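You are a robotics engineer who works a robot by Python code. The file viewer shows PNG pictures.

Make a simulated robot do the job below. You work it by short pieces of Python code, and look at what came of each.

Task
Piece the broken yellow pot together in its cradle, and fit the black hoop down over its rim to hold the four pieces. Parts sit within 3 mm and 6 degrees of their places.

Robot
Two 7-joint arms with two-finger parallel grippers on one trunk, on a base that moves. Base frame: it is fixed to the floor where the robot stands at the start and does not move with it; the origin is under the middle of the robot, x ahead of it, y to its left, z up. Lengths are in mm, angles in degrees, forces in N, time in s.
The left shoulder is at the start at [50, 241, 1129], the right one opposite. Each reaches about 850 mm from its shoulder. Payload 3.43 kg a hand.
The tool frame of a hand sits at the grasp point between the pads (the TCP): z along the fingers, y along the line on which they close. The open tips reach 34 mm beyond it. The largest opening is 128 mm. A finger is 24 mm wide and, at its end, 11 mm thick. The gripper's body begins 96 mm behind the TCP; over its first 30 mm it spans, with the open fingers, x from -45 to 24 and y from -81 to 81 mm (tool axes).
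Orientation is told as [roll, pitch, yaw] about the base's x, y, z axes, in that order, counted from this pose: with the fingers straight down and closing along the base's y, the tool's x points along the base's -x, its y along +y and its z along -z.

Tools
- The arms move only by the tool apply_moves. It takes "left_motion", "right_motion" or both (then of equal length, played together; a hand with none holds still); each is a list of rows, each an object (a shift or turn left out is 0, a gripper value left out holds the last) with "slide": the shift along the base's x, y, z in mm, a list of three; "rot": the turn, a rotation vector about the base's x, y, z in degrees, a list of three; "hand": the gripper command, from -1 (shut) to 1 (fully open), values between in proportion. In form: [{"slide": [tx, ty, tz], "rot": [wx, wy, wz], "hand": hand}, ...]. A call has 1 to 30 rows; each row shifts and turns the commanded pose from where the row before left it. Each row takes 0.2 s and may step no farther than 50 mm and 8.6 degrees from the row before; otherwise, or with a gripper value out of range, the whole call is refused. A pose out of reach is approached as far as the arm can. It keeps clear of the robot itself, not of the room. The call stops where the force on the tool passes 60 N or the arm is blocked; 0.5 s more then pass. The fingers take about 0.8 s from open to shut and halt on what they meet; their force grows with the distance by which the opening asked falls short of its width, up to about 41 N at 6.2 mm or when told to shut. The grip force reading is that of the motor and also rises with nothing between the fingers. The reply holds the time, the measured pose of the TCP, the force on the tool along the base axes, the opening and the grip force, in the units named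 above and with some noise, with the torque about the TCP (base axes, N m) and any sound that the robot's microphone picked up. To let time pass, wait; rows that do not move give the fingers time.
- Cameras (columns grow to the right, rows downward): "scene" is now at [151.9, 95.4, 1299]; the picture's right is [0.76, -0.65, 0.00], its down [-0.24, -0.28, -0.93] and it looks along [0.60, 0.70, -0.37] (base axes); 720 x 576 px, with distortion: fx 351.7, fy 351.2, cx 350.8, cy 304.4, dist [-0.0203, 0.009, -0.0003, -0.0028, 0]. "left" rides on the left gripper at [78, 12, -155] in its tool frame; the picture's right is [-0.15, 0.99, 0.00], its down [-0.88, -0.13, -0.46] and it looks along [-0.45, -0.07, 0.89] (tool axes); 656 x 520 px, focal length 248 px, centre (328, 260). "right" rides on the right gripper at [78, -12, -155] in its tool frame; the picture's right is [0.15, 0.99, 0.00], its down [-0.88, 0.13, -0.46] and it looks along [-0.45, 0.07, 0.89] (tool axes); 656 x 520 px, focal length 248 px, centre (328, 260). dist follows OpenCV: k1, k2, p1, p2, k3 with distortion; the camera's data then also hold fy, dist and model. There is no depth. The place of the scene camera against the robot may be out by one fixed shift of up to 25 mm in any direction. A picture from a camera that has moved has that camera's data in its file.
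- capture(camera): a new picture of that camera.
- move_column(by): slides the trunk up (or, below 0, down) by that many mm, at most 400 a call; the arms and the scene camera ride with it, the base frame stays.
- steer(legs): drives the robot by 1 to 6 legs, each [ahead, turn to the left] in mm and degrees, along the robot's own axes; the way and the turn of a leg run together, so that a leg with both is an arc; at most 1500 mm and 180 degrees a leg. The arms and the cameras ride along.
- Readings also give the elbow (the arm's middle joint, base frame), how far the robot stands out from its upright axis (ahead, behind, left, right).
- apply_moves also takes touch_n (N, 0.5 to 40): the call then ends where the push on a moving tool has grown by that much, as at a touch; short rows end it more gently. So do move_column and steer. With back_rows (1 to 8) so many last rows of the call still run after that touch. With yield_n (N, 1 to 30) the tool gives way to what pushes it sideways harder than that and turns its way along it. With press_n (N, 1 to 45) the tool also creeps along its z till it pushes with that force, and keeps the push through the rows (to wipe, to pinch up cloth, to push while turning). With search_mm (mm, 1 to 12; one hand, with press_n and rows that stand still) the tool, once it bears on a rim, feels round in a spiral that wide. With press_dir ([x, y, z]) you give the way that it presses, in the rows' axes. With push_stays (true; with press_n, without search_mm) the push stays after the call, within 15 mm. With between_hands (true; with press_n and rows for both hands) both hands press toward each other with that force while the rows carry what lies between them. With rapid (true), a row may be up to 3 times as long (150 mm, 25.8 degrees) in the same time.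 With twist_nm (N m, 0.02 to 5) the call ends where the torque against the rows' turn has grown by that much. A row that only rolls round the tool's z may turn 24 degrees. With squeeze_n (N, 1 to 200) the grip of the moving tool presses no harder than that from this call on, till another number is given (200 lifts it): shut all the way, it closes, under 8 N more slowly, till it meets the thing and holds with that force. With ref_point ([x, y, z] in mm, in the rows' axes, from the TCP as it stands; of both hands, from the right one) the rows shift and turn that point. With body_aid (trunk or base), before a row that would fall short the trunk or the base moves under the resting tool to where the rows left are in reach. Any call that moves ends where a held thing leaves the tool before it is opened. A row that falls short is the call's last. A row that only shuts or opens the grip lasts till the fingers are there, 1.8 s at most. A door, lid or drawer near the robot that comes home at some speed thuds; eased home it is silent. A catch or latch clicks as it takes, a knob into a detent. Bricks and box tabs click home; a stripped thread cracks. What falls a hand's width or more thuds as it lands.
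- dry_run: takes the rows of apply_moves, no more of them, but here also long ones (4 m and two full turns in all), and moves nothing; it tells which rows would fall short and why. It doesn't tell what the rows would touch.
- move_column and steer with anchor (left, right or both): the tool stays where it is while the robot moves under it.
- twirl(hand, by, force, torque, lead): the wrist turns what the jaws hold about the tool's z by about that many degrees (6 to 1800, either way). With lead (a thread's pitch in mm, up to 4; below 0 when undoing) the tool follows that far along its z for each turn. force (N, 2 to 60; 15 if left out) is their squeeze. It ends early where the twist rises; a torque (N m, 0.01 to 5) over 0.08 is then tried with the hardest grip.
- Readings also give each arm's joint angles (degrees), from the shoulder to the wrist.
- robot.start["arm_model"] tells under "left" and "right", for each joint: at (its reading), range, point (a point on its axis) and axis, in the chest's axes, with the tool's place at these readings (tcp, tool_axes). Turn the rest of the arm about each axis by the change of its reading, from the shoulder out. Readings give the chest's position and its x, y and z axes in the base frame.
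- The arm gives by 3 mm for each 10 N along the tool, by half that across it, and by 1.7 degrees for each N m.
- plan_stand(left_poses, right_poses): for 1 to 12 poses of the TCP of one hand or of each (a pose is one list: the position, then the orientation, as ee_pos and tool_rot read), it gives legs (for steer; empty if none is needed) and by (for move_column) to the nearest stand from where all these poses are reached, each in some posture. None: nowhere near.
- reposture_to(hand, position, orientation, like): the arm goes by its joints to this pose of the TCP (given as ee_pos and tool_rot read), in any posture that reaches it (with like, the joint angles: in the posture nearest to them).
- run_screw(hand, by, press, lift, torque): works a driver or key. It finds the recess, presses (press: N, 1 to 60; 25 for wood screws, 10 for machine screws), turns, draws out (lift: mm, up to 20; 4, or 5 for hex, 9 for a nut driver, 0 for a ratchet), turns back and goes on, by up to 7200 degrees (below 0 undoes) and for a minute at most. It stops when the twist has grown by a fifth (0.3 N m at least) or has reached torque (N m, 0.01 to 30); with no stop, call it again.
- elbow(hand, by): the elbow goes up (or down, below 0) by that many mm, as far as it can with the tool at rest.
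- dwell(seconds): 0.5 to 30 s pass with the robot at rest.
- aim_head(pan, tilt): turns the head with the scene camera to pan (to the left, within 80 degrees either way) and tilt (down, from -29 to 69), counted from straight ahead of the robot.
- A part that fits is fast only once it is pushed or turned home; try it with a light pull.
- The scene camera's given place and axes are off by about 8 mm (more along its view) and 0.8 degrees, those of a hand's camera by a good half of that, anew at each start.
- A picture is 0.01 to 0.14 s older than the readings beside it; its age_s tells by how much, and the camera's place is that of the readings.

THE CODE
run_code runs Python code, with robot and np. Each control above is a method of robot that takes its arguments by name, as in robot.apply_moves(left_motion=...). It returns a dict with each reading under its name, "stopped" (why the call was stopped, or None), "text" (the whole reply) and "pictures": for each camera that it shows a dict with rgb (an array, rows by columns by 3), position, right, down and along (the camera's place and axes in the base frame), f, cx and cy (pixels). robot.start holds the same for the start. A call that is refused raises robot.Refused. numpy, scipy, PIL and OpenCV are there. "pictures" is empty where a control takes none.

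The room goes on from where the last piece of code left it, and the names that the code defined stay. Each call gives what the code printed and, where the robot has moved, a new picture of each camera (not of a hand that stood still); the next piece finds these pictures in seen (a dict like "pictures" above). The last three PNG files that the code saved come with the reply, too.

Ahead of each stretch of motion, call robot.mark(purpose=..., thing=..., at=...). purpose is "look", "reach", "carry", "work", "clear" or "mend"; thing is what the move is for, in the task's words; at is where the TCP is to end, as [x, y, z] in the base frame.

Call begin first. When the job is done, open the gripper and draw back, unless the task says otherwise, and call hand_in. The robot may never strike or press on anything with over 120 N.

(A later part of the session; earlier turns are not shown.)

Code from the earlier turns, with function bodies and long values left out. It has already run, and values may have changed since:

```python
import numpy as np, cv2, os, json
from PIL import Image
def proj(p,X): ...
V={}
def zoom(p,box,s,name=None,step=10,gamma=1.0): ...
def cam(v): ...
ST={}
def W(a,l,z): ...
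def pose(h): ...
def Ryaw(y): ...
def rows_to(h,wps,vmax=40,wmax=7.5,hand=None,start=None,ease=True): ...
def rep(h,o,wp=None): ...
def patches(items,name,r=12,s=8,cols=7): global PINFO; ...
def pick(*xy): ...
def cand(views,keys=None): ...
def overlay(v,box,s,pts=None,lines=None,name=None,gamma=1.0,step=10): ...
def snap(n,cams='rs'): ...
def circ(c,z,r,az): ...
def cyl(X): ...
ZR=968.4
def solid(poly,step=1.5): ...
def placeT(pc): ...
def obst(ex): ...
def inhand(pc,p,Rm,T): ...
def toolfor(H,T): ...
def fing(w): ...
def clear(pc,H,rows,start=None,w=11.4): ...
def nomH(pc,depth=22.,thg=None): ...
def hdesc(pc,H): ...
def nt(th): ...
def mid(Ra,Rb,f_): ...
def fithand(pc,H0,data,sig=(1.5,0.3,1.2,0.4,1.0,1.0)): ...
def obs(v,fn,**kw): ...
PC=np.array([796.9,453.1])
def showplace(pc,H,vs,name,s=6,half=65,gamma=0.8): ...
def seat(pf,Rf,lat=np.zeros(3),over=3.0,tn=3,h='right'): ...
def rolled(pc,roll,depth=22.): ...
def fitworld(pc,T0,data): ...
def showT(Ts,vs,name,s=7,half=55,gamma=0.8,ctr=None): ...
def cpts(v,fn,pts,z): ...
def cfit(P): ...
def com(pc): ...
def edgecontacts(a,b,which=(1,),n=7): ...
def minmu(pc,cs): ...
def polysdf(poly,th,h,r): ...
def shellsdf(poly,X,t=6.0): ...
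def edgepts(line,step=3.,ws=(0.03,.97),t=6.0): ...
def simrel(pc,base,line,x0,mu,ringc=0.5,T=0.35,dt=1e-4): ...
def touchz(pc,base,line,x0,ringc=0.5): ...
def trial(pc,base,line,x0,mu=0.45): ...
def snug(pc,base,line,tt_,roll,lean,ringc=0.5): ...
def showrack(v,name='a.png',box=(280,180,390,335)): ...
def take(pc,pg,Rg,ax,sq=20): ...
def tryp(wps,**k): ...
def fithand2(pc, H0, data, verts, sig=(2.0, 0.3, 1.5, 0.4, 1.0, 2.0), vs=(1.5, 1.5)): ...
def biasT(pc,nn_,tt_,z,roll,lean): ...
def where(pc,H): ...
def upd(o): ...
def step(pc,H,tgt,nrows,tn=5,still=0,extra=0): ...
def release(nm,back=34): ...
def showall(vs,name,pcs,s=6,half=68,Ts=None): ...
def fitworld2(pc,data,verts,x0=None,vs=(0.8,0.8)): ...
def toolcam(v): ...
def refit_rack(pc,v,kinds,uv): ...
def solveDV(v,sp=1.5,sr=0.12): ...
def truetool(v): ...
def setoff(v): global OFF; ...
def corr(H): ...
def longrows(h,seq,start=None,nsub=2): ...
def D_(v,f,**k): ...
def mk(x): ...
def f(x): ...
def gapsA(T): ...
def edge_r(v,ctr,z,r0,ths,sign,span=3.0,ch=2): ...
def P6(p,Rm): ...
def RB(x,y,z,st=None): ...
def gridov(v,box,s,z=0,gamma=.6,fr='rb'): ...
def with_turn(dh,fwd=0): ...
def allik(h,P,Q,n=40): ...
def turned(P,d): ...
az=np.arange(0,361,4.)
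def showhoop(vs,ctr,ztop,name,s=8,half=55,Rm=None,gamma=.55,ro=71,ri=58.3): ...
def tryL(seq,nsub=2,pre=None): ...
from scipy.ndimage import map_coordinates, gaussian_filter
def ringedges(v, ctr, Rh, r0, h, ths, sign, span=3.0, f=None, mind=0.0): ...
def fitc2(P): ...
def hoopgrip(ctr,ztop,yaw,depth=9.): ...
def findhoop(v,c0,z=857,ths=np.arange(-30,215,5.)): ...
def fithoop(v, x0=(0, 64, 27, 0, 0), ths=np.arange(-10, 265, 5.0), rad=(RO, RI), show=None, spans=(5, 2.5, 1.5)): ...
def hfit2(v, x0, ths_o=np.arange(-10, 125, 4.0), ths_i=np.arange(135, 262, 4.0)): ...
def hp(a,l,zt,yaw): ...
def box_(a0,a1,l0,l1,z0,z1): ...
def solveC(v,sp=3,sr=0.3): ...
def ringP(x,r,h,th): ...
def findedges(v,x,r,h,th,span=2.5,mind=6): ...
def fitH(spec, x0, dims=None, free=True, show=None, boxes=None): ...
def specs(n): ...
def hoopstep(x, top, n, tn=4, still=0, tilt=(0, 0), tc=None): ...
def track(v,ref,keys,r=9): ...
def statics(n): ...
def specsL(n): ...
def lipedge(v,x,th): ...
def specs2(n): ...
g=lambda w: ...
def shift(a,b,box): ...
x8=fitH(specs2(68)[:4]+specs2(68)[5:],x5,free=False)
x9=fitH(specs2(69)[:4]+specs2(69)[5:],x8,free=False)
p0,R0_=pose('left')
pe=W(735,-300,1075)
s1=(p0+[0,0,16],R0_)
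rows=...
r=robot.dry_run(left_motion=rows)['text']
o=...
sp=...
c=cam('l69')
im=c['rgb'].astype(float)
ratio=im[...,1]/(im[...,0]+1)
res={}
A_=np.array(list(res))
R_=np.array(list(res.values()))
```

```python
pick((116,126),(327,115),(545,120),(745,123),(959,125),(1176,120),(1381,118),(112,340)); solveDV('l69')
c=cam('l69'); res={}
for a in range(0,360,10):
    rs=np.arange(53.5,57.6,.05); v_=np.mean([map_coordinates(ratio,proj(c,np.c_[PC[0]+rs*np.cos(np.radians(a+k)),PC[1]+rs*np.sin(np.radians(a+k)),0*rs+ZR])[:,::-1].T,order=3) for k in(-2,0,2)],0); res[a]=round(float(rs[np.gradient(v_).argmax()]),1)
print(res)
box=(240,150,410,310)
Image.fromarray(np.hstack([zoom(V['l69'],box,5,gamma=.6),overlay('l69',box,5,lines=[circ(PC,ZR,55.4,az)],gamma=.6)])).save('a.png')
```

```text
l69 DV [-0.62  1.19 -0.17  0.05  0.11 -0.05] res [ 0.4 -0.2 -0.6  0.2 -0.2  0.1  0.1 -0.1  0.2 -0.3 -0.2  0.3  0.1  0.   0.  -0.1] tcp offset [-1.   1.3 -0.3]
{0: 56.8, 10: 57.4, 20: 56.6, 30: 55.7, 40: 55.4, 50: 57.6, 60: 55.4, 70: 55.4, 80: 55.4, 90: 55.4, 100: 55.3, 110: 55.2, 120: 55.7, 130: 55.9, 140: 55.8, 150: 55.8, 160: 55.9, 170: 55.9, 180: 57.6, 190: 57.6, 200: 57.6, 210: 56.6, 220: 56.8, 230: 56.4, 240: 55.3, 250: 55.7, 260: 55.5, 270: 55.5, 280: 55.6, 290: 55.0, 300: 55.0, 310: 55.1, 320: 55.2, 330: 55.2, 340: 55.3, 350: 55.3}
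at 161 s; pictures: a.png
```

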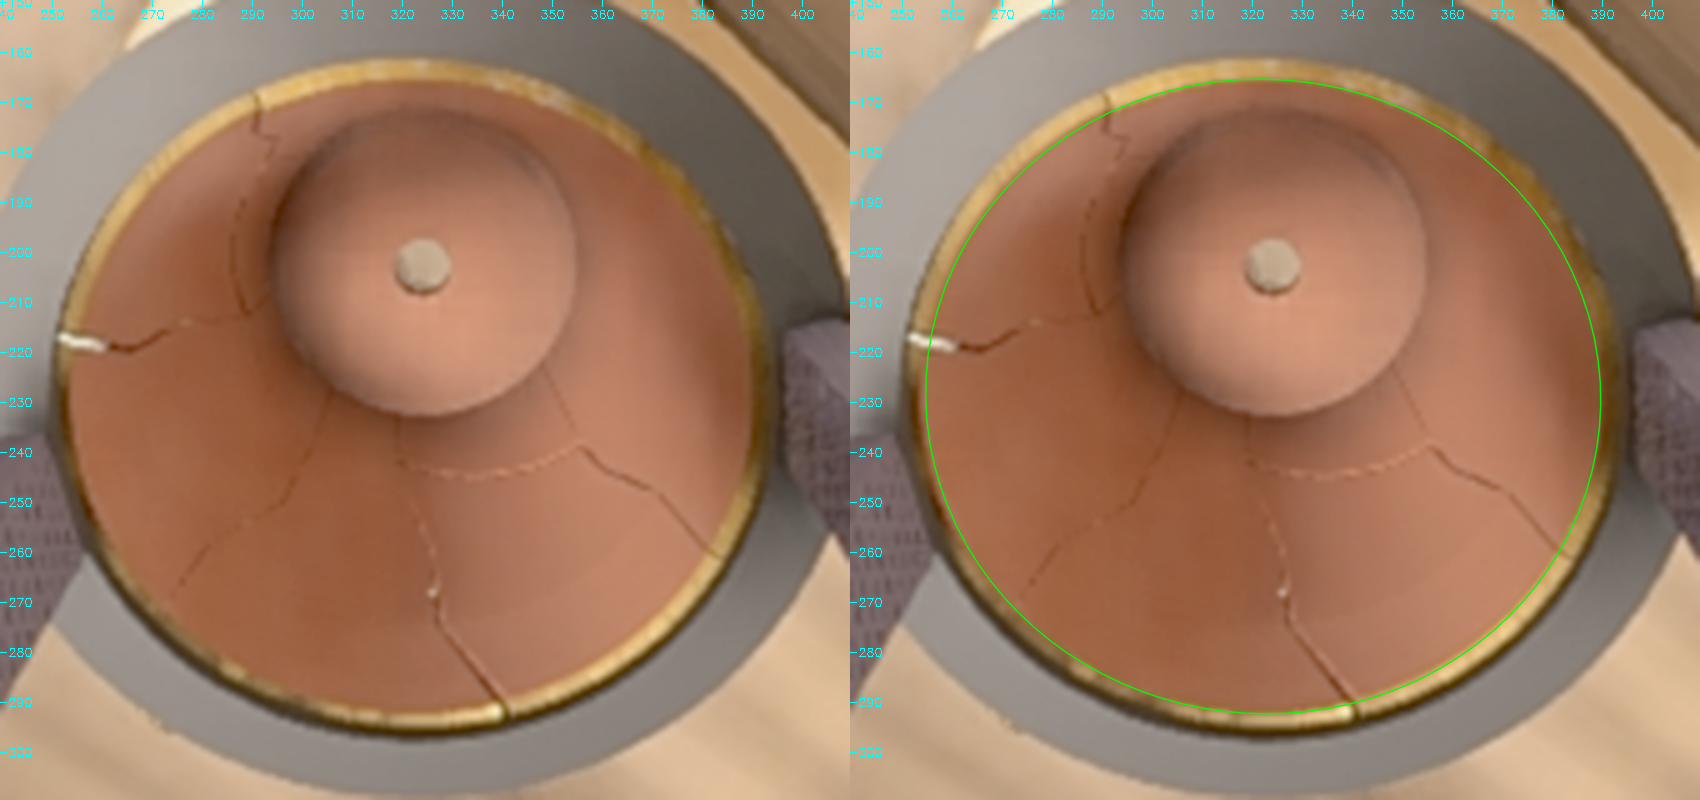

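Request:
hand_in()

```text
Handed in.
```

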